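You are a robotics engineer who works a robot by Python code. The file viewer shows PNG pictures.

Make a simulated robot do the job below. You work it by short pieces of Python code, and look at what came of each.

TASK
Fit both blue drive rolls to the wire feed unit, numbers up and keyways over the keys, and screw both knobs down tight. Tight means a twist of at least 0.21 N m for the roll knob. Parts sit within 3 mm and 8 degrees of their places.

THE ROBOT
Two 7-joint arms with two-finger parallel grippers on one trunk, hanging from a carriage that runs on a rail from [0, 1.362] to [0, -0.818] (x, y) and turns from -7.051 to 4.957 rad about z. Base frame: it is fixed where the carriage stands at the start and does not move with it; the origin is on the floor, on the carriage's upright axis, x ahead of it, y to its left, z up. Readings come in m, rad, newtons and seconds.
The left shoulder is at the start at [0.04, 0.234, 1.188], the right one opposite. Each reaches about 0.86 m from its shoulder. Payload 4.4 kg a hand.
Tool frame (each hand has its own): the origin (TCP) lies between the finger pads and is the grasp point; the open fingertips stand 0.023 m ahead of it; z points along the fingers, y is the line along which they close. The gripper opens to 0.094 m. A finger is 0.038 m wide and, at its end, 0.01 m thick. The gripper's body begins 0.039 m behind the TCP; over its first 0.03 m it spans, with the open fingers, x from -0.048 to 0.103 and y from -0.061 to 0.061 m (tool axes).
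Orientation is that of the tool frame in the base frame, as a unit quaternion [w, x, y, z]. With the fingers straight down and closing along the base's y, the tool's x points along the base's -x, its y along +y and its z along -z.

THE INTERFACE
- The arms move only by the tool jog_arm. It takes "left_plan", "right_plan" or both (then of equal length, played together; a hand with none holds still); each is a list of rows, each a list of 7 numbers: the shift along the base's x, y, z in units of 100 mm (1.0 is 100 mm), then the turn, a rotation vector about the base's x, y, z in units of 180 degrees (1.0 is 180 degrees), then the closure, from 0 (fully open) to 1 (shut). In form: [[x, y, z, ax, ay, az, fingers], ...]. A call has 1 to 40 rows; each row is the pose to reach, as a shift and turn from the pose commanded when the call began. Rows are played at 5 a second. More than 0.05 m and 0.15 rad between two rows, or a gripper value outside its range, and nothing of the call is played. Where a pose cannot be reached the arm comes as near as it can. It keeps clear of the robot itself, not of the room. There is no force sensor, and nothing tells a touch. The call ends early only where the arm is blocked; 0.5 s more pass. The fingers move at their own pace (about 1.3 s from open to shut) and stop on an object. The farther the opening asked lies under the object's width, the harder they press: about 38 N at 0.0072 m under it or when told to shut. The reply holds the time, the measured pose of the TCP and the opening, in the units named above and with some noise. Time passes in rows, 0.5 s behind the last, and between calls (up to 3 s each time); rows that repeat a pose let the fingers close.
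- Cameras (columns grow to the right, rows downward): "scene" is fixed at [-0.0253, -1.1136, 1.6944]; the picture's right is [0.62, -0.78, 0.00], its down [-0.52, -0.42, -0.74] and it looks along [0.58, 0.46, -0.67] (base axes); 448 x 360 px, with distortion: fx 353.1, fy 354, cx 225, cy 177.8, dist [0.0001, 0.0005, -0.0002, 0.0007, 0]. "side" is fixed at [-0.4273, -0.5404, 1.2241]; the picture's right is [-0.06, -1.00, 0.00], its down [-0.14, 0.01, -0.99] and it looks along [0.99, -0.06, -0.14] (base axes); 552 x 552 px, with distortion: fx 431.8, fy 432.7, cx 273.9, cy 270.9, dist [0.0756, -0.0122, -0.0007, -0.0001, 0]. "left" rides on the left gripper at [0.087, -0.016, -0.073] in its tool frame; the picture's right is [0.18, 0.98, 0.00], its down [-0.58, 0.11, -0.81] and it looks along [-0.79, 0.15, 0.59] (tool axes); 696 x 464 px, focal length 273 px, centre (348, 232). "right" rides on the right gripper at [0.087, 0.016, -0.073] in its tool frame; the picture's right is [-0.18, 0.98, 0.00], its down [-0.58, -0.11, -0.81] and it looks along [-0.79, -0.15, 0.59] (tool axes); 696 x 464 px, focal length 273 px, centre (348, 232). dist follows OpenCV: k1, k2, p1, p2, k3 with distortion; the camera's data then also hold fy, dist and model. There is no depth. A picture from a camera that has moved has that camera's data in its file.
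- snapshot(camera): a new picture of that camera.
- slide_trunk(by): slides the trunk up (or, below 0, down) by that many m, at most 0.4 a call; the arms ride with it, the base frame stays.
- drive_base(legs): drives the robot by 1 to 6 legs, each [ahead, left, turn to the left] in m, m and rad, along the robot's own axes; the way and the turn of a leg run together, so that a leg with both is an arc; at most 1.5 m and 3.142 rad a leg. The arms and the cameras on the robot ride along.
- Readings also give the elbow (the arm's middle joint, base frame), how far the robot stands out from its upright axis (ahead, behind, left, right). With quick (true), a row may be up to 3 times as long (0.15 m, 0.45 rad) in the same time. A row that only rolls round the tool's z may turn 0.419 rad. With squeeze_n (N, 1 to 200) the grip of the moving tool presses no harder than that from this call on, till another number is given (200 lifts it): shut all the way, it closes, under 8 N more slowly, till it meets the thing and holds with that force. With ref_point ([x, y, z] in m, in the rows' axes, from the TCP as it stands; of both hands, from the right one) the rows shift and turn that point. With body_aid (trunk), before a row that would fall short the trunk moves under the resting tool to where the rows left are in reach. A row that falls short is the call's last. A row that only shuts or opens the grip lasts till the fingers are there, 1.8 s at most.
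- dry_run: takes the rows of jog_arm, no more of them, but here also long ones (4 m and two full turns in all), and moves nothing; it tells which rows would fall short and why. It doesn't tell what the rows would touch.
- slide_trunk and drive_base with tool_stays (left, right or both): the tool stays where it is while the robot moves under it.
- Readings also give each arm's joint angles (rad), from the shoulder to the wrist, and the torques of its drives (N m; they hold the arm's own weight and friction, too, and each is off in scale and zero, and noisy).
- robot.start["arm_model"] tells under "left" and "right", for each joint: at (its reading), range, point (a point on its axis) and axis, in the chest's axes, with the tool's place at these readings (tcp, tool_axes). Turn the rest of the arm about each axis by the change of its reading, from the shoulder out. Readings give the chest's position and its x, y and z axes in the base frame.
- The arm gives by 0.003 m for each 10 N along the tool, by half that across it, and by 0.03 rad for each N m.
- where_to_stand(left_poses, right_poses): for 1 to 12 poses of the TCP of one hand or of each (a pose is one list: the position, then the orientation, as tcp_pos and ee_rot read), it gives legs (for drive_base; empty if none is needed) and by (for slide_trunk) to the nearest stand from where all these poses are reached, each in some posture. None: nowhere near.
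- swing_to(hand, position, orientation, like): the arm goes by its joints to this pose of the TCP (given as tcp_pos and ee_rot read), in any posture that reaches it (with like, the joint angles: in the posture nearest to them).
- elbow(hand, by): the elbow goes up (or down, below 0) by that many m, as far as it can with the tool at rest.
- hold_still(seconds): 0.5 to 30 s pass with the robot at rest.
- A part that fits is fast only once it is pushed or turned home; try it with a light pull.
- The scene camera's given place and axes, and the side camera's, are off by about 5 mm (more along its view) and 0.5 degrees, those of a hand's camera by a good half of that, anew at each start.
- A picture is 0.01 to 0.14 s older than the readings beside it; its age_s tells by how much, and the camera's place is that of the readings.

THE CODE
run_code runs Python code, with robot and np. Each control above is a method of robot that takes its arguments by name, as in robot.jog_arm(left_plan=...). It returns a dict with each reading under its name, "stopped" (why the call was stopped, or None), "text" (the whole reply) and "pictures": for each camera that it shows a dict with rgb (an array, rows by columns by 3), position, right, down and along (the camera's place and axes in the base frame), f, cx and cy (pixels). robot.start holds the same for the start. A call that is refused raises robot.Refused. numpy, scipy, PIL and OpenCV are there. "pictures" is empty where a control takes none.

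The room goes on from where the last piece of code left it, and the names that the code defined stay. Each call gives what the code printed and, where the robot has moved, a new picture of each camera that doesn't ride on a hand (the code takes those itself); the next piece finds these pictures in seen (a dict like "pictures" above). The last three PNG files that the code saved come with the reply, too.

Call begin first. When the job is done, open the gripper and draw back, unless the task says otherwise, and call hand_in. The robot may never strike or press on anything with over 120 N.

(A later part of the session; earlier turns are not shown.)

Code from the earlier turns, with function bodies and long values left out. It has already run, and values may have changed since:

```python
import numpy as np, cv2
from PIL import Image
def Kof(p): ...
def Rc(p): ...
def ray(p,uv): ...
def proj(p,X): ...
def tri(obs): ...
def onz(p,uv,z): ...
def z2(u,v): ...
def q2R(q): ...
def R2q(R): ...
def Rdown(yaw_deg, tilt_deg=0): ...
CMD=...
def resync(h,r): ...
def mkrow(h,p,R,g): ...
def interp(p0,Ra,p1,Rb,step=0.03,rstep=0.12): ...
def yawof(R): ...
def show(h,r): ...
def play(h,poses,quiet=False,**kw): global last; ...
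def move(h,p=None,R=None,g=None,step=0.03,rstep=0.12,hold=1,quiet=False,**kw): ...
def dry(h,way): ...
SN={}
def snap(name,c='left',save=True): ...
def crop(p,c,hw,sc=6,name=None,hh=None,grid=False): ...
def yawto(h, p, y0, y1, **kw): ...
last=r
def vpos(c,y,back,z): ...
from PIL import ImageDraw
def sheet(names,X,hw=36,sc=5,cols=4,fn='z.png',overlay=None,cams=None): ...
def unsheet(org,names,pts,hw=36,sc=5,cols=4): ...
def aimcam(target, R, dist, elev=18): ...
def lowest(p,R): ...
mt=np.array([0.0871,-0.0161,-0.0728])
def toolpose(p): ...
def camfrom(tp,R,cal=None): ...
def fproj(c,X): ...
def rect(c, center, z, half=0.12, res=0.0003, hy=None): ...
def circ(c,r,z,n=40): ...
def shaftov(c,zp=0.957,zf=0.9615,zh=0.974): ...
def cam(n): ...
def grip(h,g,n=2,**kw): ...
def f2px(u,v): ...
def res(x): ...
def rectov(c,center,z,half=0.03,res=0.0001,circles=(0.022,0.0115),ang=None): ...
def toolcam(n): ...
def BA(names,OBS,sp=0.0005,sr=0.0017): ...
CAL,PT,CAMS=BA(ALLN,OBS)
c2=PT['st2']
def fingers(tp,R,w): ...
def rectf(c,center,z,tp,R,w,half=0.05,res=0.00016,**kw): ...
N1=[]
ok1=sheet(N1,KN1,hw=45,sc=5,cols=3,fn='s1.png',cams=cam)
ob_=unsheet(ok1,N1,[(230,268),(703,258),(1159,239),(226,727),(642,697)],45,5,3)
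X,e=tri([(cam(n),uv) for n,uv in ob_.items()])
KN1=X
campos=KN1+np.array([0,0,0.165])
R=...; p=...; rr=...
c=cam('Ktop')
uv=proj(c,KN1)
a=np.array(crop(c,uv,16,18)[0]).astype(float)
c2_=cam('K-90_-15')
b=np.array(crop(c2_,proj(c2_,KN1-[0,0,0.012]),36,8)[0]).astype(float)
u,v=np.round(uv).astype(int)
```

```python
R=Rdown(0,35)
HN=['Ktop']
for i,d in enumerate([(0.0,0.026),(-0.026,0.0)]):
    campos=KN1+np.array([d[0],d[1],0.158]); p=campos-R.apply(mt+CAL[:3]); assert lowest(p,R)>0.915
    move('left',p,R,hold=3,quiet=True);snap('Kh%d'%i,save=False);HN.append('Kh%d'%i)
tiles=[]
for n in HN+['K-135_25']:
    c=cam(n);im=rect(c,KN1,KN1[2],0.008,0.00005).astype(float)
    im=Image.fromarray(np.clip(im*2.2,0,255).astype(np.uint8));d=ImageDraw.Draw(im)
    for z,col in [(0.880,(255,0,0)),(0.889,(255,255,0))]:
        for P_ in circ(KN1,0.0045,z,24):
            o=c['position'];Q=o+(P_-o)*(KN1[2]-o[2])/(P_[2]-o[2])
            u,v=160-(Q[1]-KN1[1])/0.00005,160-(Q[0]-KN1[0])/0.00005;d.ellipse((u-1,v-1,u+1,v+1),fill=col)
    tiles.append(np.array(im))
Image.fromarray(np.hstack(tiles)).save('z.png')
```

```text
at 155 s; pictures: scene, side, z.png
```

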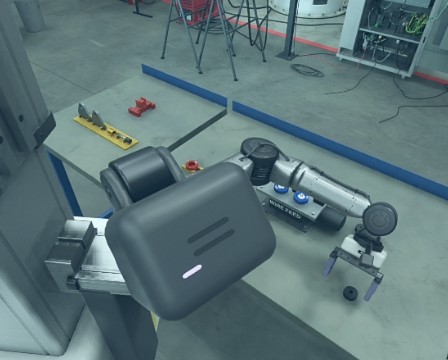

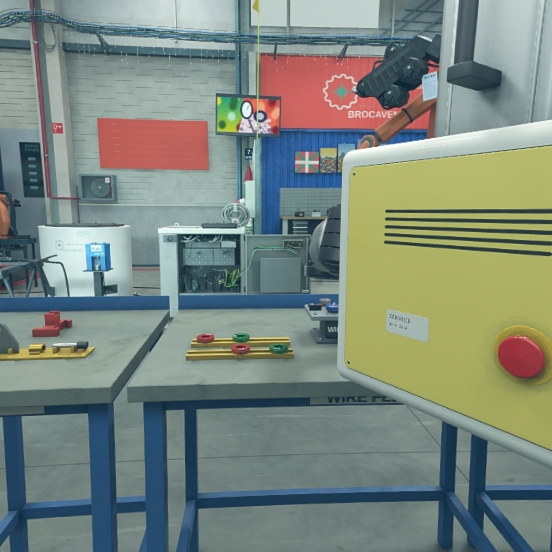

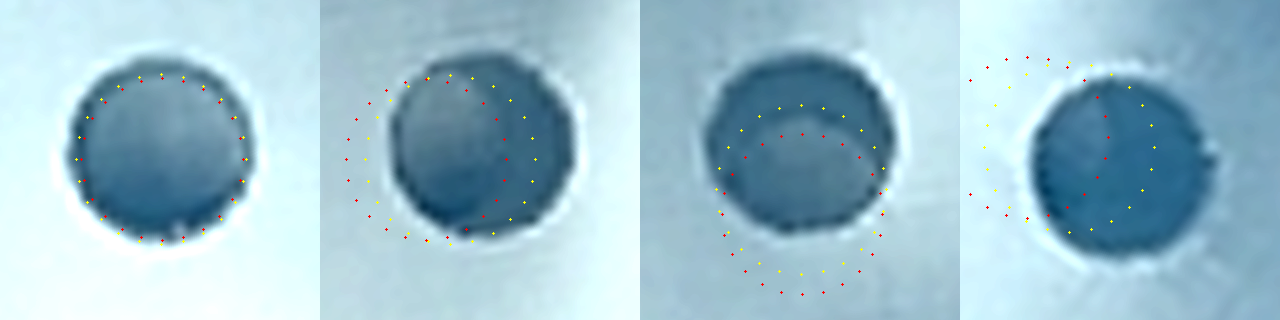

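```python
# height check of the wire guides and pressure rolls from the stored views
def box(x0,x1,y0,y1,z):
    t=np.linspace(0,1,8)[:,None];cs=np.array([[x0,y0,z],[x1,y0,z],[x1,y1,z],[x0,y1,z],[x0,y0,z]])
    return np.vstack([cs[i]+(cs[i+1]-cs[i])*t for i in range(4)])
sheet(['v0','v-90','v-180'],[0.6995,-0.8074,0.968],hw=25,sc=7,cols=3,fn='s1.png',cams=cam,overlay=[(box(0.6935,0.7055,-0.8134,-0.8014,0.973),(255,0,0))])
move('left',[KN1[0],KN1[1],0.98],Rdown(0),g=0.42)
move('left',[KN1[0],KN1[1],0.935],step=0.012,hold=2);snap('p0',save=False)
move('left',[KN1[0],KN1[1],0.9095],step=0.007,hold=2);snap('p1')
for n in('p0','p1'):print(toolpose(SN[n])[0])
Image.fromarray(np.hstack([rectov(cam(n),KN1,KN1[2],half=0.025,circles=(0.0165,0.0045)) for n in('p0','p1')])).save('z.png')
```

```text
left t 157.0 p [ 0.5315 -1.0782  0.9808] err_mm [ 0.5 -2.2  0.8] rerr_deg [-0.23 -0.11  0.34] yaw 0.3 w 0.0549 
   q [1.421, 0.953, -1.459, 1.815, 1.477, -1.578, 1.852] tq [23.98, 1.66, 8.87, 1.24, 0.15, -0.31, -0.16] stop None
left t 158.3 p [ 0.532  -1.0763  0.9335] err_mm [ 1.  -0.3 -1.5] rerr_deg [-0.23 -0.11  0.34] yaw 0.3 w 0.0549 
   q [1.367, 0.946, -1.511, 1.794, 1.426, -1.491, 1.847] tq [23.81, 3.0, 8.53, 1.39, 0.13, -0.26, -0.12] stop None
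left t 159.6 p [ 0.5319 -1.076   0.9089] err_mm [ 0.9 -0.  -0.6] rerr_deg [-0.23 -0.11  0.34] yaw 0.3 w 0.0549 
   q [1.323, 0.935, -1.522, 1.777, 1.391, -1.45, 1.843] tq [24.34, 3.72, 8.31, 1.62, 0.19, -0.19, -0.14] stop None
[ 0.5312 -1.0762  0.9343]
[ 0.5313 -1.0759  0.908 ]
at 160 s; pictures: scene, side, s1.png, p1.png, z.png
```

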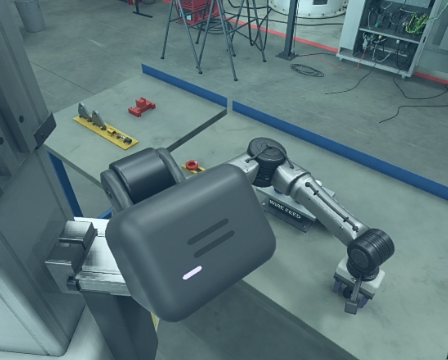

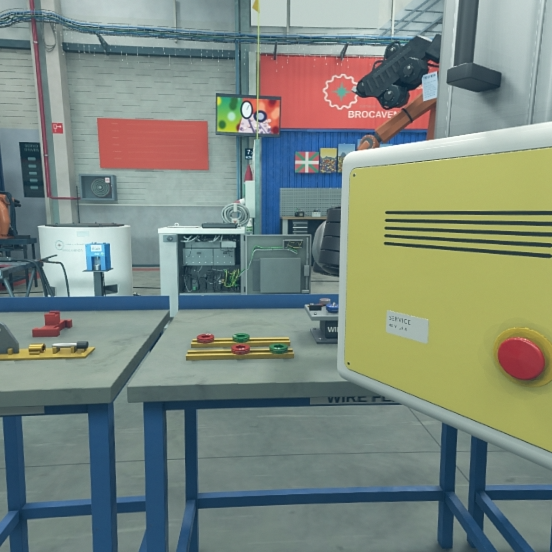

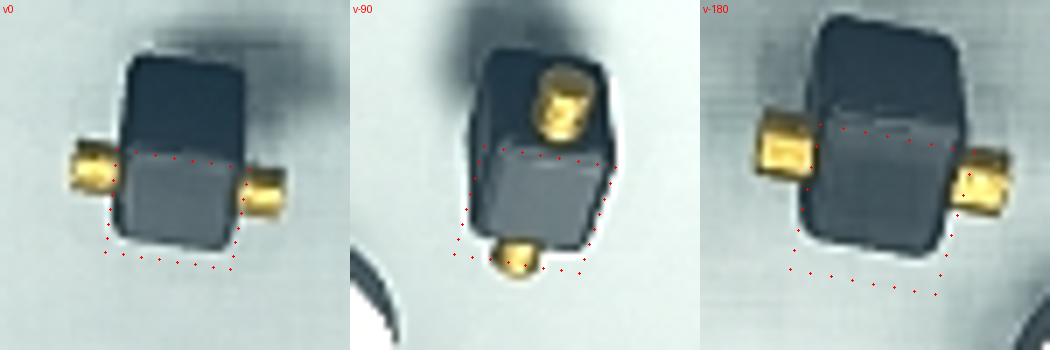

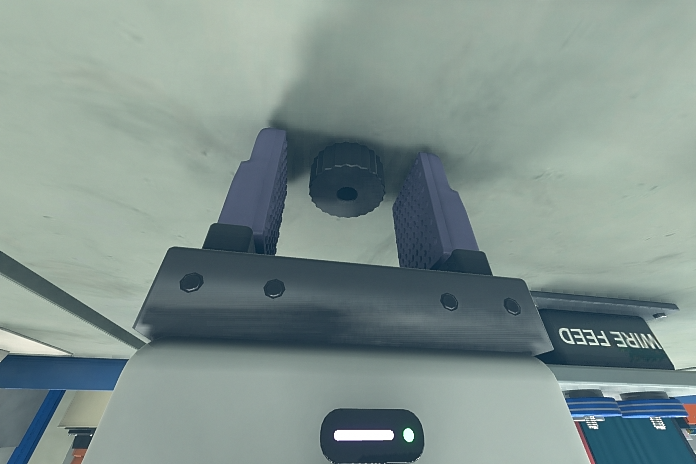

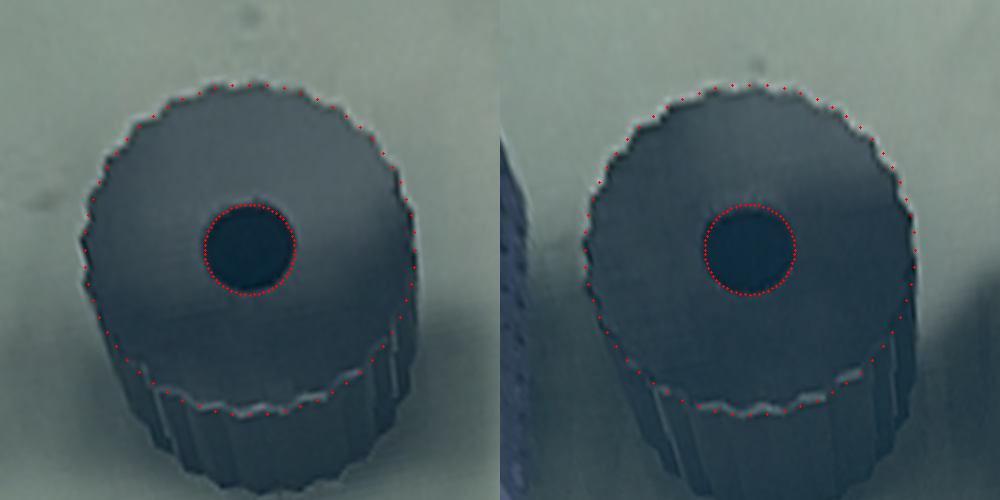

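```python
move('left',[KN1[0]-0.0005,KN1[1],0.9095],hold=1,quiet=True)
grip('left',1.0,n=3,squeeze_n=35)
snap('p2',save=False);print(toolpose(SN['p2'])[0])
move('left',[KN1[0],KN1[1],0.935],step=0.008,quiet=True)
move('left',[0.54,-1.05,1.06],quiet=True)
move('left',[0.62,-0.92,1.06],quiet=True)
yawto('left',[c2[0],c2[1],1.045],0,80)
snap('q0',save=False);print(toolpose(SN['q0'])[0])
move('left',[c2[0],c2[1],1.022],step=0.008,hold=2)
snap('q1');print(toolpose(SN['q1'])[0])
Image.fromarray(np.hstack([rectov(toolcam(n),(0,0),-0.0099,half=0.025,circles=(0.0165,0.0045)) for n in('p2','q1')])).save('z.png')
def studov(c): return [(circ(c,0.022,0.9727),(255,0,0)),(circ(c,0.003,c[2],16),(0,255,0)),(circ(c,0.0038,0.9735,16),(255,128,0))]
sheet(['q0','q1'],[c2[0],c2[1],0.98],hw=55,sc=6,cols=2,fn='s1.png',overlay=studov(c2),cams=cam)
```

```text
left t 161.5 p [ 0.5319 -1.076   0.9091] err_mm [ 1.4 -0.  -0.4] rerr_deg [-0.23 -0.11  0.34] yaw 0.3 w 0.0327 
   q [1.323, 0.937, -1.522, 1.777, 1.391, -1.45, 1.843] tq [23.82, 2.55, 8.65, 1.48, 0.1, -0.17, -0.24] stop None
[ 0.5313 -1.0759  0.9081]
left t 168.3 p [ 0.6789 -0.8404  1.0453] err_mm [1.3 0.8 0.3] rerr_deg [ 0.07 -0.09 -0.14] yaw 79.9 w 0.0327 
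   q [1.363, 1.543, -1.288, 1.826, 1.585, -1.649, 2.669] tq [14.11, 4.49, 8.63, 0.0, 0.19, -0.15, -0.06] stop None
[ 0.6783 -0.8412  1.0447]
left t 169.4 p [ 0.6781 -0.8428  1.0219] err_mm [ 0.5 -1.6 -0.1] rerr_deg [ 0.07 -0.09 -0.07] yaw 79.9 w 0.0327 
   q [1.323, 1.545, -1.312, 1.827, 1.569, -1.587, 2.669] tq [14.41, 5.7, 9.46, 0.72, 0.13, -0.25, -0.13] stop None
[ 0.678  -0.8418  1.0218]
at 169 s; pictures: scene, side, q1.png, z.png, s1.png
```

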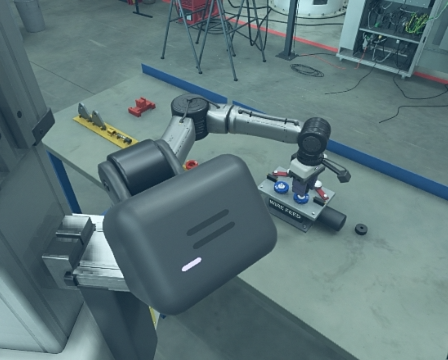

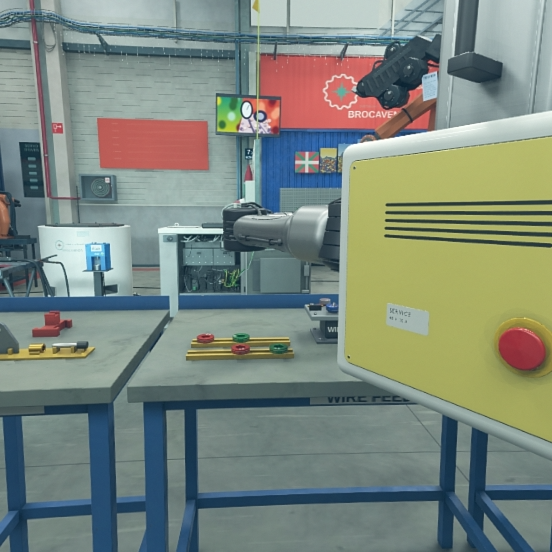

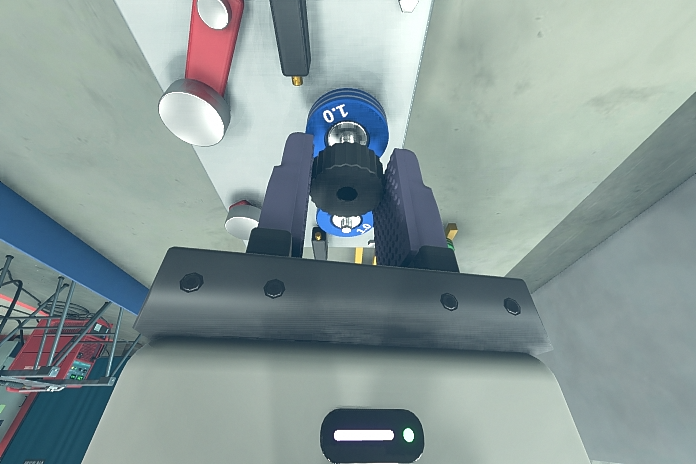

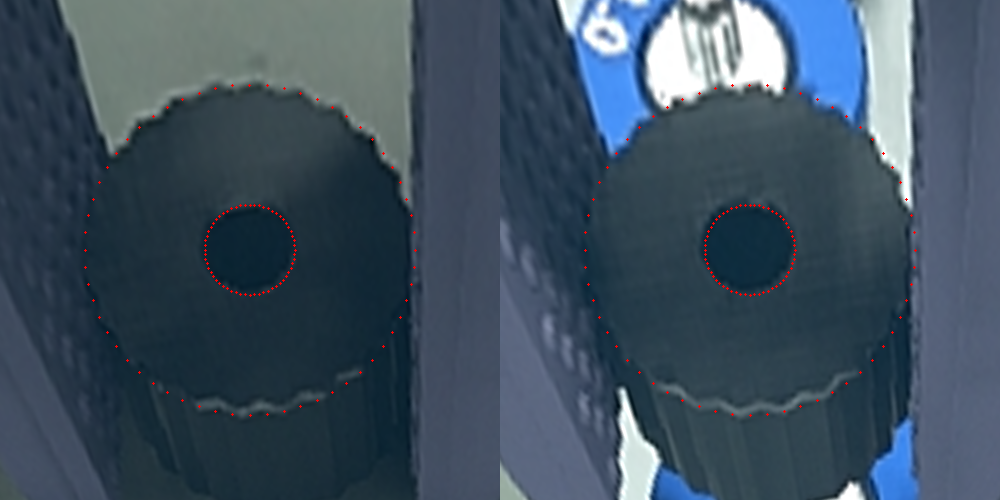

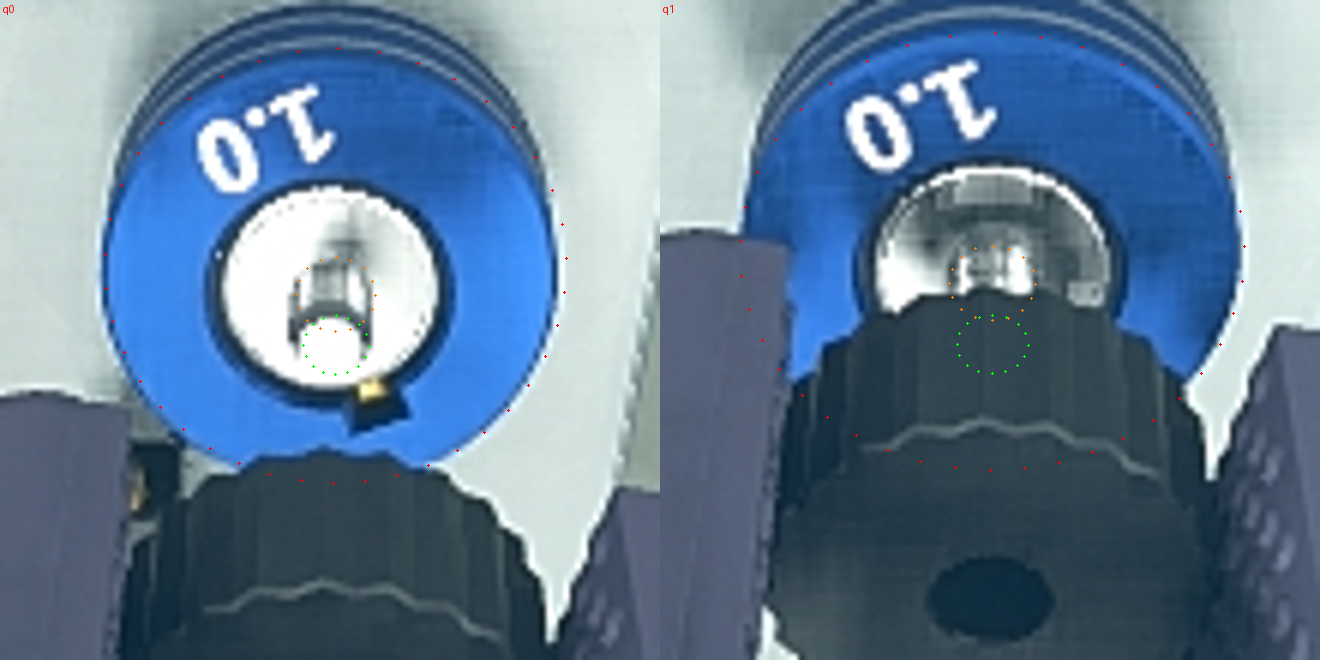

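```python
tx,ty=0.6772,-0.8409
LOG=[]
def zs(n=None):
    p=snap(n or 'tmp',save=False);tp,R=toolpose(p);return tp
for z in [1.013,1.010,1.008,1.006,1.004]:
    move('left',[tx,ty,z],step=0.003,hold=2)
    tp=zs('r%d'%round(z*1e4));print('   ->',tp,round((tp[2]-z)*1e3,1))
    if tp[2]-z>0.002: break
Image.fromarray(SN['r%d'%round(z*1e4)]['rgb']).save('z.png')
```

```text
left t 170.7 p [ 0.677  -0.841   1.0125] err_mm [-0.2 -0.1 -0.5] rerr_deg [ 0.07 -0.09 -0.07] yaw 79.9 w 0.0327 
   q [1.309, 1.545, -1.321, 1.827, 1.562, -1.562, 2.669] tq [15.27, 5.47, 8.28, 0.68, 0.13, -0.27, -0.18] stop None
   -> [ 0.6774 -0.8412  1.0127] -0.3
left t 171.4 p [ 0.6776 -0.8416  1.011 ] err_mm [ 0.4 -0.7  1. ] rerr_deg [ 0.07 -0.09 -0.07] yaw 79.9 w 0.0327 
   q [1.304, 1.545, -1.325, 1.827, 1.56, -1.555, 2.669] tq [14.14, 5.09, 8.08, -0.07, 0.13, -0.26, -0.18] stop None
   -> [ 0.6779 -0.842   1.0111] 1.1
left t 172.1 p [ 0.6778 -0.8417  1.008 ] err_mm [ 0.6 -0.8  0. ] rerr_deg [ 0.07 -0.09 -0.07] yaw 79.9 w 0.0327 
   q [1.3, 1.545, -1.326, 1.827, 1.559, -1.55, 2.669] tq [14.2, 5.92, 9.07, -0.14, 0.13, -0.27, -0.07] stop None
   -> [ 0.6779 -0.8416  1.0077] -0.3
left t 172.8 p [ 0.6771 -0.842   1.0063] err_mm [-0.1 -1.1  0.3] rerr_deg [-0.01 -0.16  0.02] yaw 80.0 w 0.0327 
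   q [1.297, 1.546, -1.328, 1.831, 1.555, -1.543, 2.669] tq [13.81, 6.31, 8.53, 0.49, 0.37, -0.6, -0.18] stop None
   -> [ 0.6774 -0.8419  1.0064] 0.4
left t 173.5 p [ 0.6771 -0.842   1.0063] err_mm [-0.1 -1.1  2.3] rerr_deg [-0.09 -0.07  0.02] yaw 80.0 w 0.0327 
   q [1.297, 1.546, -1.326, 1.831, 1.555, -1.543, 2.67] tq [12.14, 5.92, 5.63, -0.59, 0.21, -0.32, -0.22] stop None
   -> [ 0.6774 -0.8419  1.0064] 2.4
at 174 s; pictures: scene, side, z.png
```

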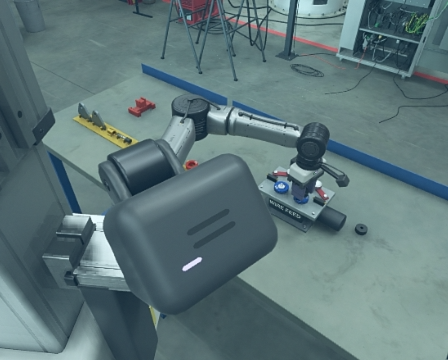

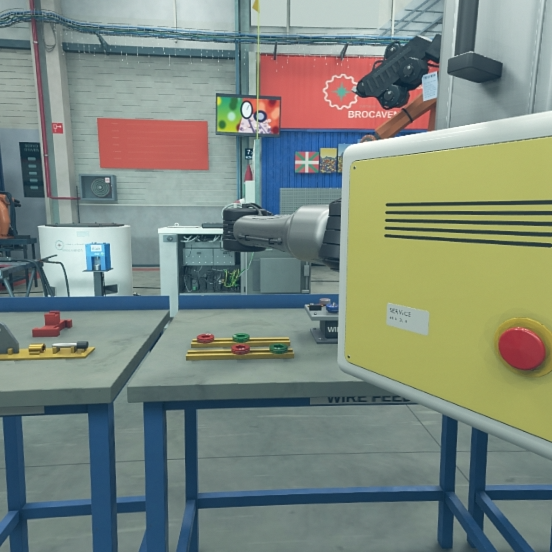

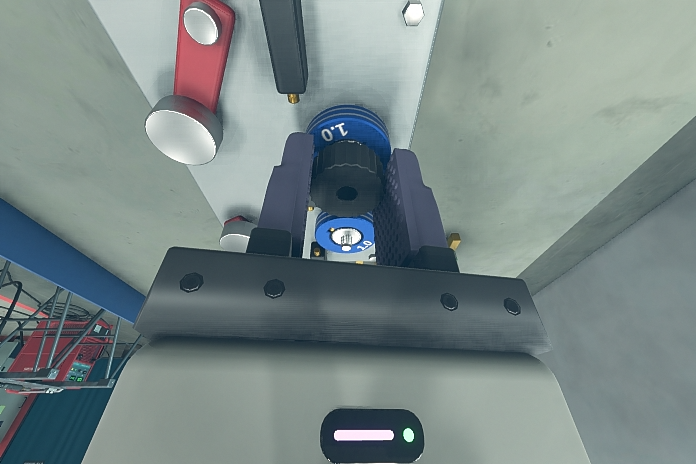

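```python
def kc(n,g=1.8): return np.clip(np.array(crop(SN[n],(347,170),48,4)[0]).astype(float)*g,0,255).astype(np.uint8)
Image.fromarray(np.vstack([np.hstack([kc(n) for n in('q1','r10130','r10100')]),np.hstack([kc(n) for n in('r10080','r10060','r10040')])])).save('z.png')
```

```text
at 174 s; pictures: z.png
```

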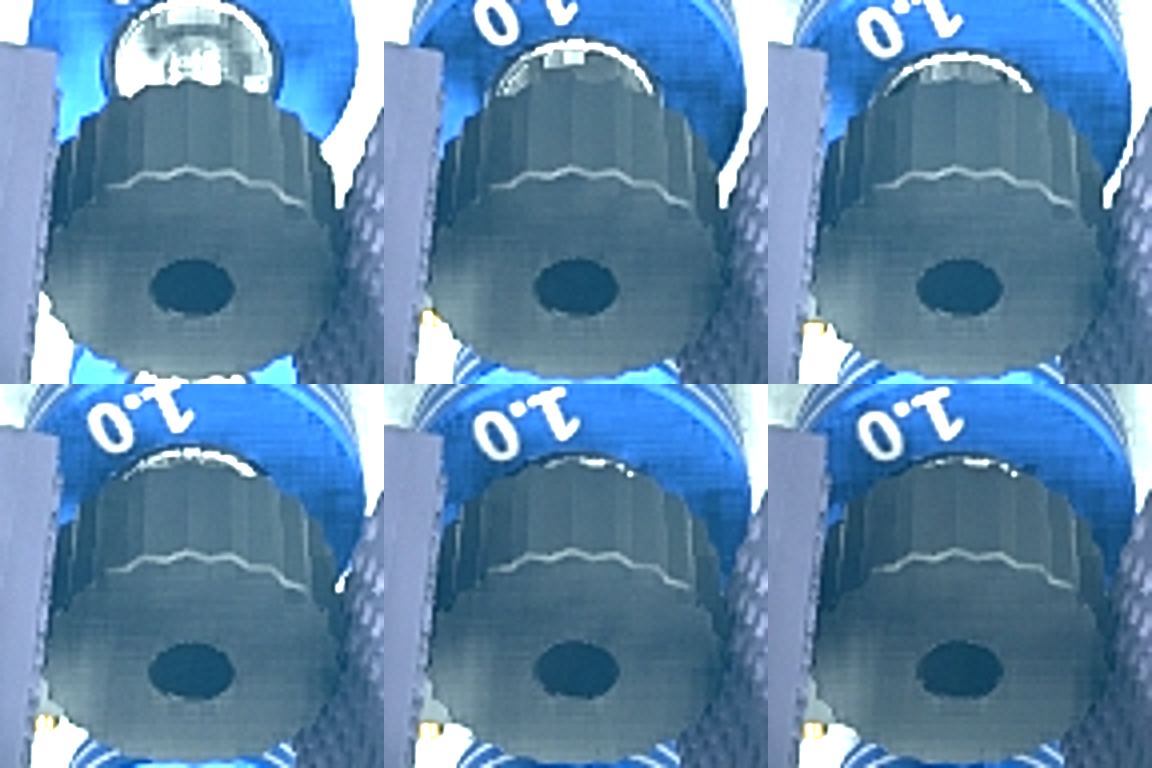

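```python
YAW=80.0
def wrap(a): return (a+180)%360-180
def state(r):
    R=q2R(r['left_ee_rot']);lag=wrap(yawof(R)-YAW)
    return dict(yaw=YAW,lag=round(lag,2),z=r['left_tcp_pos'][2],zc=round(CMD['left']['p'][2],4),xy=r['left_tcp_pos'][:2],t7=r['left_joint torques'][6],t56=r['left_joint torques'][4:6],q7=r['left_joint angles'][6],w=r['left_width'])
def turn(y1,z1=None,rate=8,hold=1,pr=True,**kw):
    global YAW
    c=CMD['left'];p0=c['p'].copy();p1=np.array([tx,ty,p0[2] if z1 is None else z1])
    n=max(1,int(np.ceil(abs(y1-YAW)/rate)))
    ps=[(p0+(p1-p0)*i/n,Rdown(YAW+(y1-YAW)*i/n),c['g']) for i in range(1,n+1)]
    r=play('left',ps+[ps[-1]]*hold,quiet=True,**kw);YAW=y1
    s_=state(r);LOG.append(s_)
    if pr: print(s_)
    return s_
zc=1.0043
for i in range(7):
    s_=turn(YAW-(20 if i<2 else 40),zc,squeeze_n=22)
    if abs(s_['lag'])>0.7 or abs(s_['t7']+0.16)>0.3: print('resistance');break
    zc-=0.00012
snap('s0')
```

```text
{'yaw': 60.0, 'lag': np.float64(0.41), 'z': 1.0063, 'zc': np.float64(1.0043), 'xy': [0.6771, -0.842], 't7': -0.23, 't56': [0.17, -0.52], 'q7': 2.328, 'w': 0.0331}
{'yaw': 40.0, 'lag': np.float64(0.39), 'z': 1.0062, 'zc': np.float64(1.0042), 'xy': [0.6772, -0.8421], 't7': -0.19, 't56': [0.08, -0.41], 'q7': 1.979, 'w': 0.0331}
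{'yaw': 0.0, 'lag': np.float64(0.34), 'z': 1.0061, 'zc': np.float64(1.0041), 'xy': [0.6773, -0.8422], 't7': -0.1, 't56': [0.13, -0.4], 'q7': 1.281, 'w': 0.0331}
{'yaw': -40.0, 'lag': np.float64(0.38), 'z': 1.0059, 'zc': np.float64(1.0039), 'xy': [0.6773, -0.8424], 't7': -0.13, 't56': [0.04, -0.52], 'q7': 0.583, 'w': 0.0331}
{'yaw': -80.0, 'lag': np.float64(0.3), 'z': 1.0058, 'zc': np.float64(1.0038), 'xy': [0.6771, -0.8425], 't7': -0.15, 't56': [-0.03, -0.45], 'q7': -0.119, 'w': 0.0331}
{'yaw': -120.0, 'lag': np.float64(0.26), 'z': 1.0065, 'zc': np.float64(1.0037), 'xy': [0.6783, -0.8419], 't7': -0.07, 't56': [0.06, -0.56], 'q7': -0.817, 'w': 0.0331}
{'yaw': -160.0, 'lag': np.float64(0.15), 'z': 1.0064, 'zc': np.float64(1.0036), 'xy': [0.6782, -0.8418], 't7': -0.18, 't56': [-0.16, -0.52], 'q7': -1.517, 'w': 0.0331}
at 182 s; pictures: scene, side, s0.png
```

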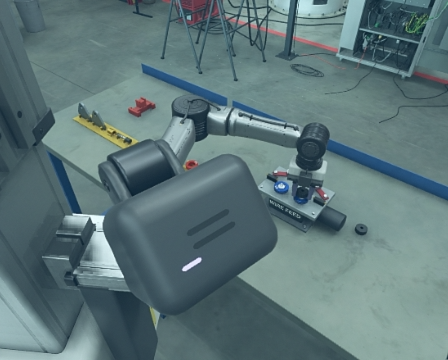

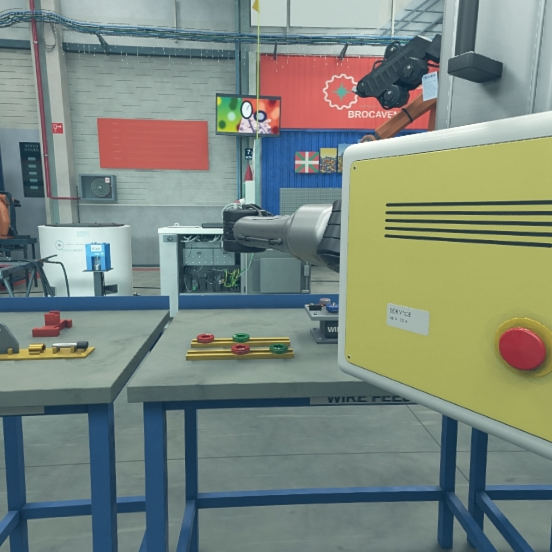

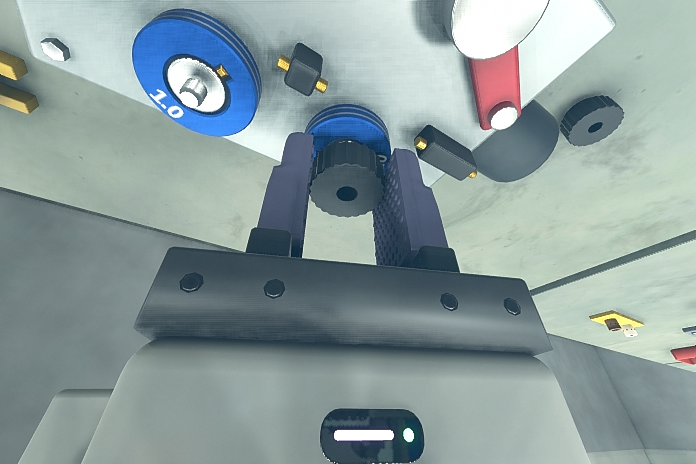

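```python
turn(-200,1.0034);turn(-235,1.0033)
for z in [1.0055,1.008]:
    move('left',[tx,ty,z],step=0.002,hold=2)
move('left',[tx,ty,1.005],step=0.002,hold=2)
```

```text
{'yaw': -200, 'lag': np.float64(0.3), 'z': 1.0063, 'zc': np.float64(1.0034), 'xy': [0.6782, -0.8416], 't7': -0.11, 't56': [-0.26, -0.17], 'q7': -2.213, 'w': 0.0331}
{'yaw': -235, 'lag': np.float64(0.33), 'z': 1.0061, 'zc': np.float64(1.0033), 'xy': [0.6783, -0.8415], 't7': -0.19, 't56': [-0.1, -0.13], 'q7': -2.822, 'w': 0.0331}
left t 185.5 p [ 0.6783 -0.8415  1.0061] err_mm [ 1.1 -0.6  0.6] rerr_deg [0.15 0.05 0.23] yaw 125.2 w 0.0331 
   q [1.089, 1.543, -1.117, 1.827, 1.552, -1.552, -2.826] tq [14.95, 9.62, 8.23, -0.25, 0.15, -0.35, -0.15] stop None
left t 186.4 p [ 0.6783 -0.8415  1.0062] err_mm [ 1.1 -0.6 -1.8] rerr_deg [0.15 0.05 0.23] yaw 125.2 w 0.0331 
   q [1.089, 1.543, -1.117, 1.827, 1.552, -1.552, -2.826] tq [16.6, 10.98, 10.55, -0.13, 0.29, -0.42, -0.2] stop None
left t 187.3 p [ 0.6783 -0.8415  1.0061] err_mm [ 1.1 -0.6  1.1] rerr_deg [0.15 0.05 0.23] yaw 125.2 w 0.0331 
   q [1.089, 1.543, -1.115, 1.827, 1.552, -1.552, -2.826] tq [14.68, 10.24, 9.54, 0.36, 0.09, -0.29, -0.23] stop None
at 187 s; pictures: scene, side
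```

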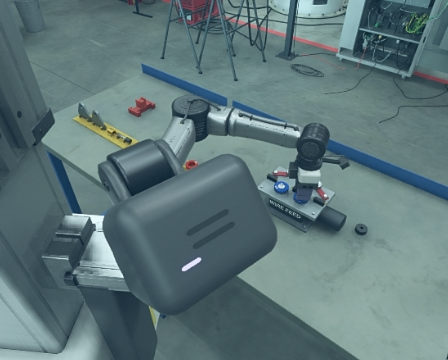

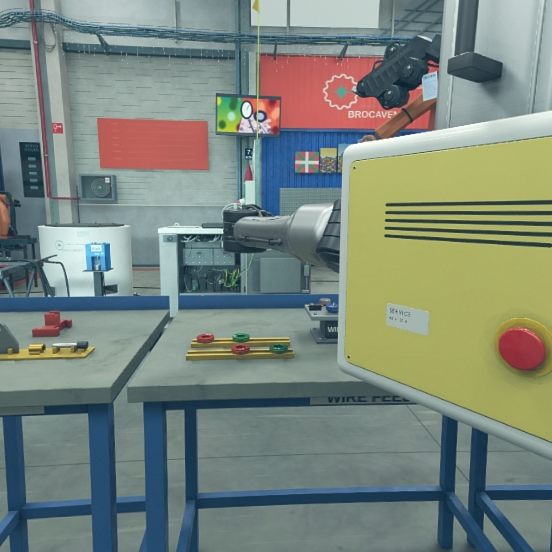

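```python
PITCH=0.00125
def regrip(ystart,z,sq=22):
    global YAW
    move('left',[tx,ty,z],hold=0,quiet=True)
    grip('left',0.50,n=1,quiet=True)
    assert last['left_width']>0.042,last['left_width']
    turn(ystart,z,rate=16,hold=2,pr=False)
    grip('left',1.0,n=2,quiet=True,squeeze_n=sq)
    s_=state(last);print('regrip',s_);return s_
def fmt(s_): return 'yaw %.1f lag %.2f z %.4f zc %.4f xy %s t7 %.2f t56 %s q7 %.3f w %.4f'%tuple(s_[k] for k in('yaw','lag','z','zc','xy','t7','t56','q7','w'))
def stroke(yend,step=30,lagmax=0.65):
    while YAW>yend+0.1:
        d=min(step,YAW-yend)
        s_=turn(YAW-d,CMD['left']['p'][2]-PITCH*d/360,pr=False);print(fmt(s_))
        if s_['lag']>lagmax or abs(s_['t7']+0.16)>0.22: print('resistance');return True
    return False
tx,ty=0.6773,-0.8411
regrip(85,1.0052)
snap('s1',save=False)
hit=stroke(-235,step=40)
snap('s2',save=False)
Image.fromarray(np.hstack([kc(n) for n in('s0','s1','s2')])).save('z.png')
```

```text
regrip {'yaw': 85, 'lag': np.float64(0.22), 'z': 1.0061, 'zc': np.float64(1.0052), 'xy': [0.677, -0.8424], 't7': -0.11, 't56': [0.12, -0.3], 'q7': 2.761, 'w': 0.0328}
yaw 45.0 lag 0.03 z 1.0060 zc 1.0051 xy [0.6771, -0.8424] t7 -0.12 t56 [0.25, -0.31] q7 2.058 w 0.0328
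yaw 5.0 lag 0.04 z 1.0058 zc 1.0049 xy [0.6772, -0.8425] t7 -0.11 t56 [0.11, -0.3] q7 1.360 w 0.0328
yaw -35.0 lag -0.02 z 1.0057 zc 1.0048 xy [0.6772, -0.8426] t7 -0.15 t56 [0.07, -0.46] q7 0.661 w 0.0328
yaw -75.0 lag 0.11 z 1.0058 zc 1.0046 xy [0.6779, -0.8408] t7 -0.06 t56 [0.23, -0.3] q7 -0.037 w 0.0328
yaw -115.0 lag -0.00 z 1.0056 zc 1.0045 xy [0.6778, -0.8408] t7 -0.11 t56 [0.25, -0.35] q7 -0.737 w 0.0328
yaw -155.0 lag 0.07 z 1.0055 zc 1.0044 xy [0.6777, -0.8408] t7 -0.20 t56 [0.15, -0.17] q7 -1.431 w 0.0328
yaw -195.0 lag 0.30 z 1.0053 zc 1.0042 xy [0.6777, -0.8407] t7 -0.14 t56 [0.1, -0.23] q7 -2.128 w 0.0328
yaw -235.0 lag 0.23 z 1.0037 zc 1.0041 xy [0.677, -0.8415] t7 -0.21 t56 [0.11, -0.21] q7 -2.826 w 0.0328
at 206 s; pictures: scene, side, z.png
```

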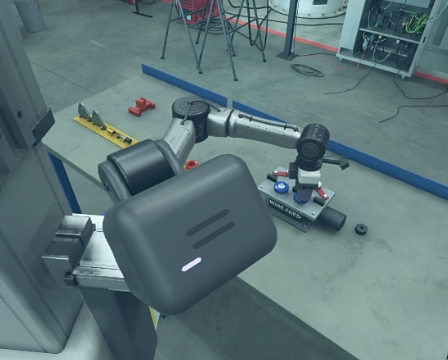

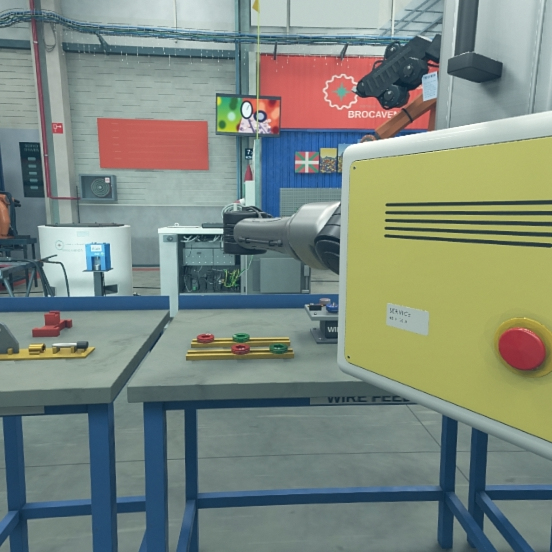

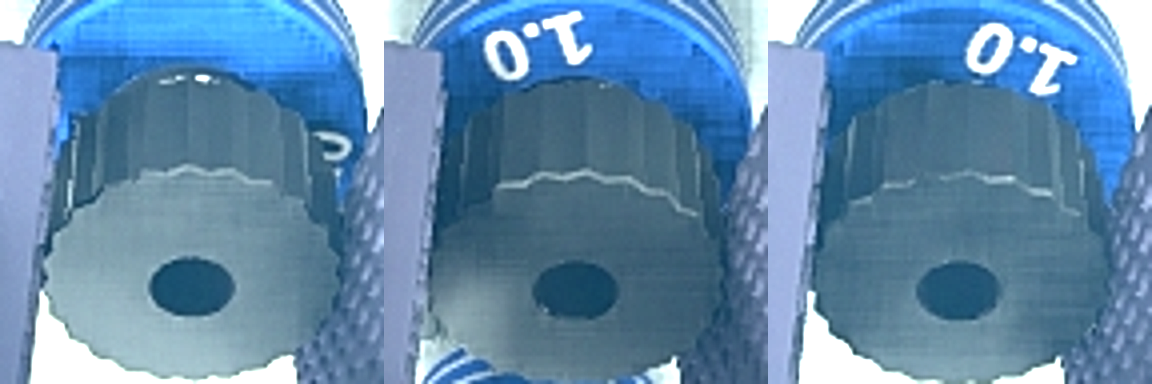

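```python
regrip(85,1.0038)
snap('s3',save=False)
hit=stroke(-235,step=20,lagmax=0.6)
snap('s4',save=False)
Image.fromarray(np.hstack([kc(n) for n in('s2','s3','s4')])).save('z.png')
```

```text
regrip {'yaw': 85, 'lag': np.float64(0.22), 'z': 1.004, 'zc': np.float64(1.0038), 'xy': [0.6772, -0.8415], 't7': -0.12, 't56': [0.13, -0.3], 'q7': 2.761, 'w': 0.0323}
yaw 65.0 lag 0.09 z 1.0039 zc 1.0037 xy [0.6772, -0.8415] t7 -0.06 t56 [0.09, -0.3] q7 2.409 w 0.0323
yaw 45.0 lag 0.03 z 1.0038 zc 1.0037 xy [0.6773, -0.8415] t7 -0.14 t56 [0.28, -0.02] q7 2.059 w 0.0323
yaw 25.0 lag 0.07 z 1.0038 zc 1.0036 xy [0.6773, -0.8415] t7 -0.04 t56 [0.2, -0.51] q7 1.712 w 0.0323
yaw 5.0 lag 0.04 z 1.0037 zc 1.0035 xy [0.6773, -0.8416] t7 -0.14 t56 [0.14, -0.38] q7 1.361 w 0.0323
yaw -15.0 lag 0.18 z 1.0036 zc 1.0035 xy [0.6773, -0.8416] t7 -0.03 t56 [0.12, -0.48] q7 1.014 w 0.0323
yaw -35.0 lag 0.31 z 1.0036 zc 1.0034 xy [0.6772, -0.8416] t7 -0.05 t56 [0.23, -0.73] q7 0.665 w 0.0323
yaw -55.0 lag 0.08 z 1.0035 zc 1.0033 xy [0.6773, -0.8416] t7 -0.10 t56 [0.25, -1.07] q7 0.311 w 0.0323
yaw -75.0 lag 0.12 z 1.0034 zc 1.0032 xy [0.6772, -0.8417] t7 -0.10 t56 [0.19, -1.0] q7 -0.035 w 0.0323
yaw -95.0 lag 0.06 z 1.0033 zc 1.0032 xy [0.6772, -0.8417] t7 -0.20 t56 [0.11, -0.06] q7 -0.387 w 0.0323
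yaw -115.0 lag 0.19 z 1.0033 zc 1.0031 xy [0.6772, -0.8417] t7 -0.07 t56 [0.17, -0.37] q7 -0.733 w 0.0323
yaw -135.0 lag -0.08 z 1.0032 zc 1.0030 xy [0.6771, -0.8417] t7 -0.12 t56 [0.0, -0.21] q7 -1.084 w 0.0323
yaw -155.0 lag 0.07 z 1.0043 zc 1.0030 xy [0.6779, -0.8417] t7 -0.11 t56 [0.15, -0.15] q7 -1.435 w 0.0323
yaw -175.0 lag -0.18 z 1.0042 zc 1.0029 xy [0.6778, -0.8417] t7 -0.15 t56 [0.06, -0.15] q7 -1.784 w 0.0323
yaw -195.0 lag 0.18 z 1.0042 zc 1.0028 xy [0.6778, -0.8417] t7 -0.12 t56 [0.1, -0.24] q7 -2.128 w 0.0323
yaw -215.0 lag -0.02 z 1.0041 zc 1.0028 xy [0.6778, -0.8416] t7 -0.05 t56 [-0.04, -0.15] q7 -2.478 w 0.0323
yaw -235.0 lag 0.33 z 1.0040 zc 1.0027 xy [0.6778, -0.8416] t7 -0.30 t56 [0.15, -0.22] q7 -2.820 w 0.0323
at 228 s; pictures: scene, side, z.png
```

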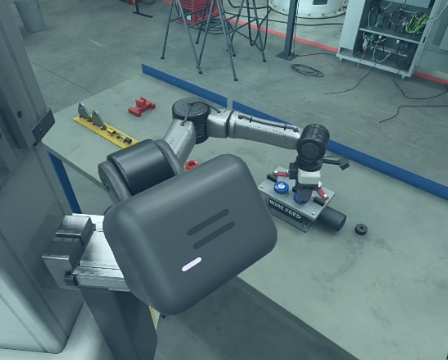

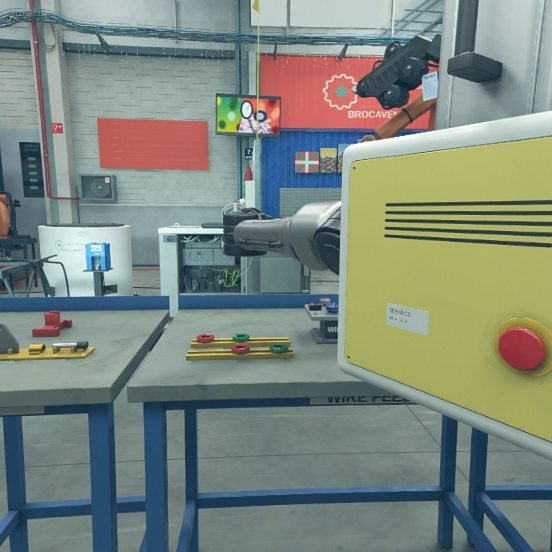

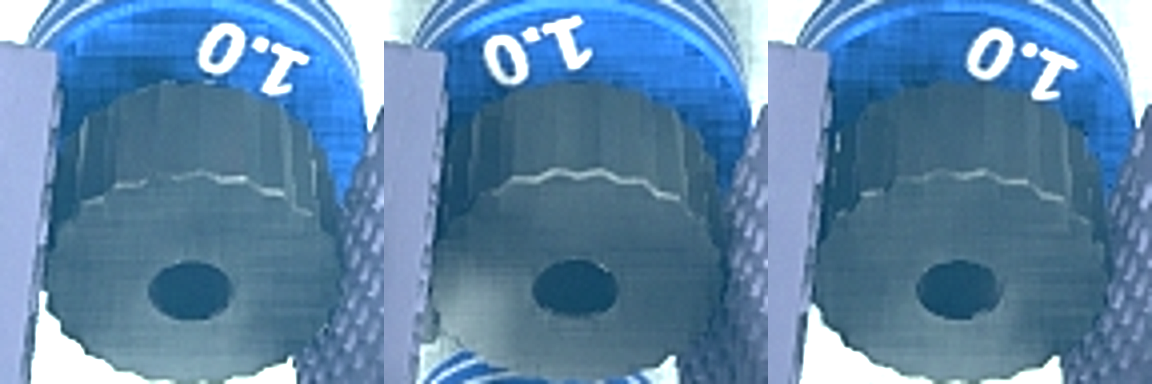

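```python
regrip(85,1.0027)
snap('s5',save=False)
hit=stroke(-235,step=10,lagmax=0.55)
snap('s6',save=False)
Image.fromarray(np.hstack([kc(n) for n in('s4','s5','s6')])).save('z.png')
```

```text
regrip {'yaw': 85, 'lag': np.float64(0.38), 'z': 1.0018, 'zc': np.float64(1.0027), 'xy': [0.6771, -0.8414], 't7': -0.18, 't56': [0.18, -0.2], 'q7': 2.759, 'w': 0.0329}
yaw 75.0 lag 0.14 z 1.0018 zc 1.0027 xy [0.6771, -0.8414] t7 -0.14 t56 [0.07, -0.39] q7 2.581 w 0.0329
yaw 65.0 lag 0.25 z 1.0017 zc 1.0026 xy [0.6772, -0.8414] t7 -0.21 t56 [0.07, -0.31] q7 2.410 w 0.0329
yaw 55.0 lag 0.28 z 1.0017 zc 1.0026 xy [0.6772, -0.8414] t7 -0.15 t56 [0.15, -0.29] q7 2.238 w 0.0329
yaw 45.0 lag 0.39 z 1.0017 zc 1.0026 xy [0.6772, -0.8415] t7 -0.26 t56 [0.19, -0.34] q7 2.063 w 0.0329
yaw 35.0 lag 0.28 z 1.0016 zc 1.0025 xy [0.6773, -0.8415] t7 -0.14 t56 [0.1, -0.32] q7 1.888 w 0.0329
yaw 25.0 lag 0.29 z 1.0016 zc 1.0025 xy [0.6773, -0.8416] t7 -0.25 t56 [0.06, -0.28] q7 1.714 w 0.0329
yaw 15.0 lag 0.17 z 1.0016 zc 1.0025 xy [0.6773, -0.8416] t7 -0.13 t56 [0.4, -0.62] q7 1.539 w 0.0329
yaw 5.0 lag 0.16 z 1.0015 zc 1.0024 xy [0.6773, -0.8416] t7 -0.12 t56 [0.36, -0.53] q7 1.365 w 0.0329
yaw -5.0 lag 0.19 z 1.0015 zc 1.0024 xy [0.6773, -0.8417] t7 -0.33 t56 [0.29, -0.69] q7 1.190 w 0.0329
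yaw -15.0 lag 0.30 z 1.0022 zc 1.0024 xy [0.6782, -0.8423] t7 -0.22 t56 [0.25, -0.72] q7 1.016 w 0.0329
yaw -25.0 lag 0.18 z 1.0022 zc 1.0023 xy [0.6781, -0.8423] t7 -0.24 t56 [0.25, -0.6] q7 0.841 w 0.0329
yaw -35.0 lag 0.09 z 1.0022 zc 1.0023 xy [0.6781, -0.8424] t7 -0.15 t56 [0.43, -0.78] q7 0.667 w 0.0329
yaw -45.0 lag 0.23 z 1.0021 zc 1.0022 xy [0.6781, -0.8424] t7 -0.23 t56 [0.18, -0.62] q7 0.492 w 0.0329
yaw -55.0 lag 0.23 z 1.0021 zc 1.0022 xy [0.678, -0.8424] t7 -0.20 t56 [0.31, -0.62] q7 0.318 w 0.0329
yaw -65.0 lag 0.16 z 1.0021 zc 1.0022 xy [0.678, -0.8425] t7 -0.13 t56 [0.25, -0.71] q7 0.141 w 0.0329
yaw -75.0 lag 0.27 z 1.0020 zc 1.0021 xy [0.678, -0.8425] t7 -0.14 t56 [0.24, -0.64] q7 -0.030 w 0.0329
yaw -85.0 lag 0.11 z 1.0020 zc 1.0021 xy [0.6779, -0.8425] t7 -0.28 t56 [0.28, -0.76] q7 -0.208 w 0.0329
yaw -95.0 lag 0.22 z 1.0020 zc 1.0021 xy [0.6779, -0.8424] t7 -0.24 t56 [0.31, -0.66] q7 -0.382 w 0.0329
yaw -105.0 lag 0.30 z 1.0019 zc 1.0020 xy [0.6778, -0.8424] t7 -0.19 t56 [0.35, -0.84] q7 -0.553 w 0.0329
yaw -115.0 lag -0.01 z 1.0019 zc 1.0020 xy [0.6778, -0.8424] t7 -0.23 t56 [0.09, -0.46] q7 -0.737 w 0.0329
yaw -125.0 lag -0.08 z 1.0019 zc 1.0020 xy [0.6778, -0.8424] t7 -0.22 t56 [0.13, -1.0] q7 -0.911 w 0.0329
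yaw -135.0 lag -0.08 z 1.0018 zc 1.0019 xy [0.6777, -0.8423] t7 -0.18 t56 [0.07, -0.59] q7 -1.087 w 0.0329
yaw -145.0 lag -0.09 z 1.0018 zc 1.0019 xy [0.6777, -0.8423] t7 -0.21 t56 [0.17, -0.55] q7 -1.262 w 0.0329
yaw -155.0 lag 0.29 z 1.0018 zc 1.0019 xy [0.6777, -0.8423] t7 -0.13 t56 [0.11, -0.56] q7 -1.431 w 0.0329
yaw -165.0 lag 0.17 z 1.0017 zc 1.0018 xy [0.6777, -0.8422] t7 -0.18 t56 [0.07, -0.64] q7 -1.607 w 0.0329
yaw -175.0 lag 0.27 z 1.0017 zc 1.0018 xy [0.6777, -0.8422] t7 -0.17 t56 [0.08, -0.73] q7 -1.780 w 0.0329
yaw -185.0 lag 0.30 z 1.0017 zc 1.0018 xy [0.6777, -0.8421] t7 -0.17 t56 [0.07, -0.66] q7 -1.955 w 0.0329
yaw -195.0 lag 0.05 z 1.0001 zc 1.0017 xy [0.677, -0.8418] t7 -0.15 t56 [0.05, -0.55] q7 -2.135 w 0.0329
yaw -205.0 lag 0.29 z 1.0001 zc 1.0017 xy [0.6771, -0.8418] t7 -0.33 t56 [0.08, -0.56] q7 -2.304 w 0.0329
yaw -215.0 lag -0.02 z 1.0001 zc 1.0017 xy [0.6771, -0.8417] t7 -0.10 t56 [0.07, -0.78] q7 -2.485 w 0.0329
yaw -225.0 lag 0.08 z 1.0000 zc 1.0016 xy [0.6771, -0.8417] t7 -0.12 t56 [0.03, -0.64] q7 -2.658 w 0.0329
yaw -235.0 lag 0.07 z 1.0000 zc 1.0016 xy [0.6772, -0.8417] t7 -0.17 t56 [0.08, -0.74] q7 -2.831 w 0.0329
at 260 s; pictures: scene, side, z.png
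```

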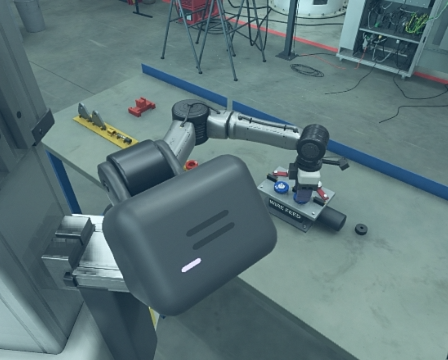

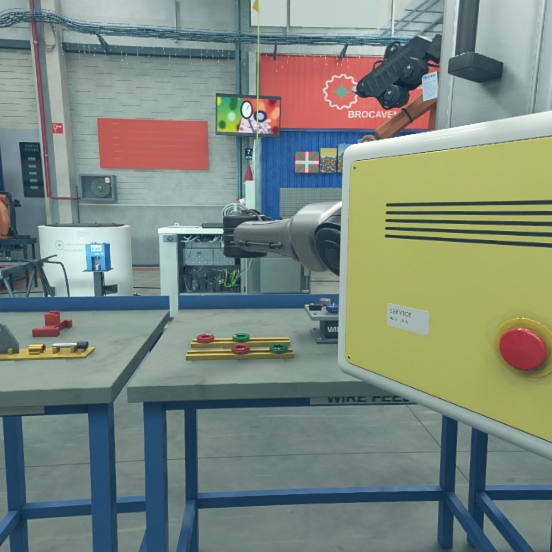

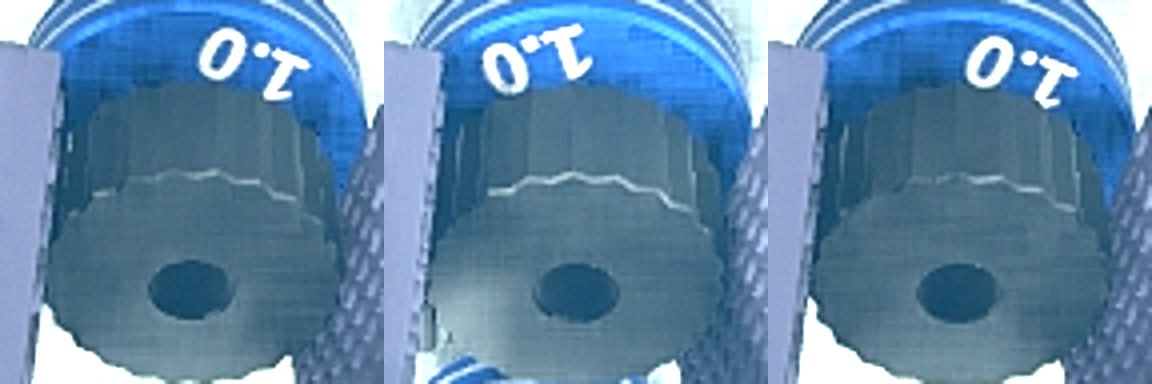

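```python
regrip(85,1.0013)
snap('s7',save=False)
hit=stroke(-235,step=10,lagmax=0.55)
snap('s8',save=False)
Image.fromarray(np.hstack([kc(n) for n in('s6','s7','s8')])).save('z.png')
```

```text
regrip {'yaw': 85, 'lag': np.float64(0.22), 'z': 1.0018, 'zc': np.float64(1.0013), 'xy': [0.6781, -0.8408], 't7': -0.18, 't56': [0.18, -0.23], 'q7': 2.756, 'w': 0.0327}
yaw 75.0 lag 0.14 z 1.0017 zc 1.0013 xy [0.6782, -0.8408] t7 -0.24 t56 [0.08, -0.3] q7 2.580 w 0.0327
yaw 65.0 lag 0.09 z 1.0017 zc 1.0012 xy [0.6783, -0.8408] t7 -0.21 t56 [0.1, -0.3] q7 2.407 w 0.0327
yaw 55.0 lag 0.28 z 1.0017 zc 1.0012 xy [0.6784, -0.8409] t7 -0.22 t56 [0.05, -0.33] q7 2.234 w 0.0327
yaw 45.0 lag 0.28 z 1.0016 zc 1.0012 xy [0.6785, -0.841] t7 -0.17 t56 [0.12, -0.29] q7 2.061 w 0.0327
yaw 35.0 lag -0.20 z 1.0016 zc 1.0011 xy [0.6785, -0.841] t7 -0.21 t56 [0.15, -0.24] q7 1.880 w 0.0327
yaw 25.0 lag 0.18 z 1.0015 zc 1.0011 xy [0.6786, -0.8411] t7 -0.23 t56 [0.1, -0.19] q7 1.707 w 0.0327
yaw 15.0 lag 0.17 z 1.0015 zc 1.0011 xy [0.6786, -0.8412] t7 -0.06 t56 [0.47, -0.79] q7 1.536 w 0.0327
yaw 5.0 lag 0.39 z 1.0015 zc 1.0010 xy [0.6786, -0.8413] t7 -0.19 t56 [0.4, -0.69] q7 1.365 w 0.0327
yaw -5.0 lag 0.19 z 1.0017 zc 1.0010 xy [0.6795, -0.8424] t7 -0.14 t56 [0.57, -0.83] q7 1.189 w 0.0327
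yaw -15.0 lag 0.29 z 1.0017 zc 1.0010 xy [0.6795, -0.8425] t7 -0.17 t56 [0.63, -0.67] q7 1.016 w 0.0327
yaw -25.0 lag 0.18 z 1.0017 zc 1.0009 xy [0.6795, -0.8426] t7 -0.10 t56 [0.53, -0.59] q7 0.841 w 0.0326
yaw -35.0 lag 0.34 z 1.0016 zc 1.0009 xy [0.6794, -0.8426] t7 -0.17 t56 [0.29, -0.59] q7 0.667 w 0.0326
yaw -45.0 lag 0.23 z 1.0016 zc 1.0008 xy [0.6793, -0.8427] t7 -0.04 t56 [0.25, -0.87] q7 0.492 w 0.0326
yaw -55.0 lag 0.08 z 1.0016 zc 1.0008 xy [0.6793, -0.8427] t7 -0.17 t56 [0.38, -0.59] q7 0.316 w 0.0326
yaw -65.0 lag 0.16 z 1.0016 zc 1.0008 xy [0.6792, -0.8427] t7 -0.19 t56 [0.45, -0.72] q7 0.141 w 0.0326
yaw -75.0 lag 0.27 z 1.0016 zc 1.0007 xy [0.6791, -0.8428] t7 -0.24 t56 [0.3, -0.68] q7 -0.028 w 0.0326
yaw -85.0 lag 0.43 z 1.0015 zc 1.0007 xy [0.679, -0.8427] t7 -0.34 t56 [0.26, -0.57] q7 -0.202 w 0.0326
yaw -95.0 lag 0.22 z 1.0016 zc 1.0007 xy [0.6791, -0.8423] t7 -0.25 t56 [0.09, -0.11] q7 -0.384 w 0.0326
yaw -105.0 lag 0.37 z 1.0017 zc 1.0006 xy [0.6791, -0.8422] t7 -0.37 t56 [0.1, -0.38] q7 -0.555 w 0.0326
yaw -115.0 lag 0.66 z 1.0017 zc 1.0006 xy [0.6791, -0.8422] t7 -0.47 t56 [0.07, -0.44] q7 -0.726 w 0.0325
resistance
at 283 s; pictures: scene, side, z.png
```

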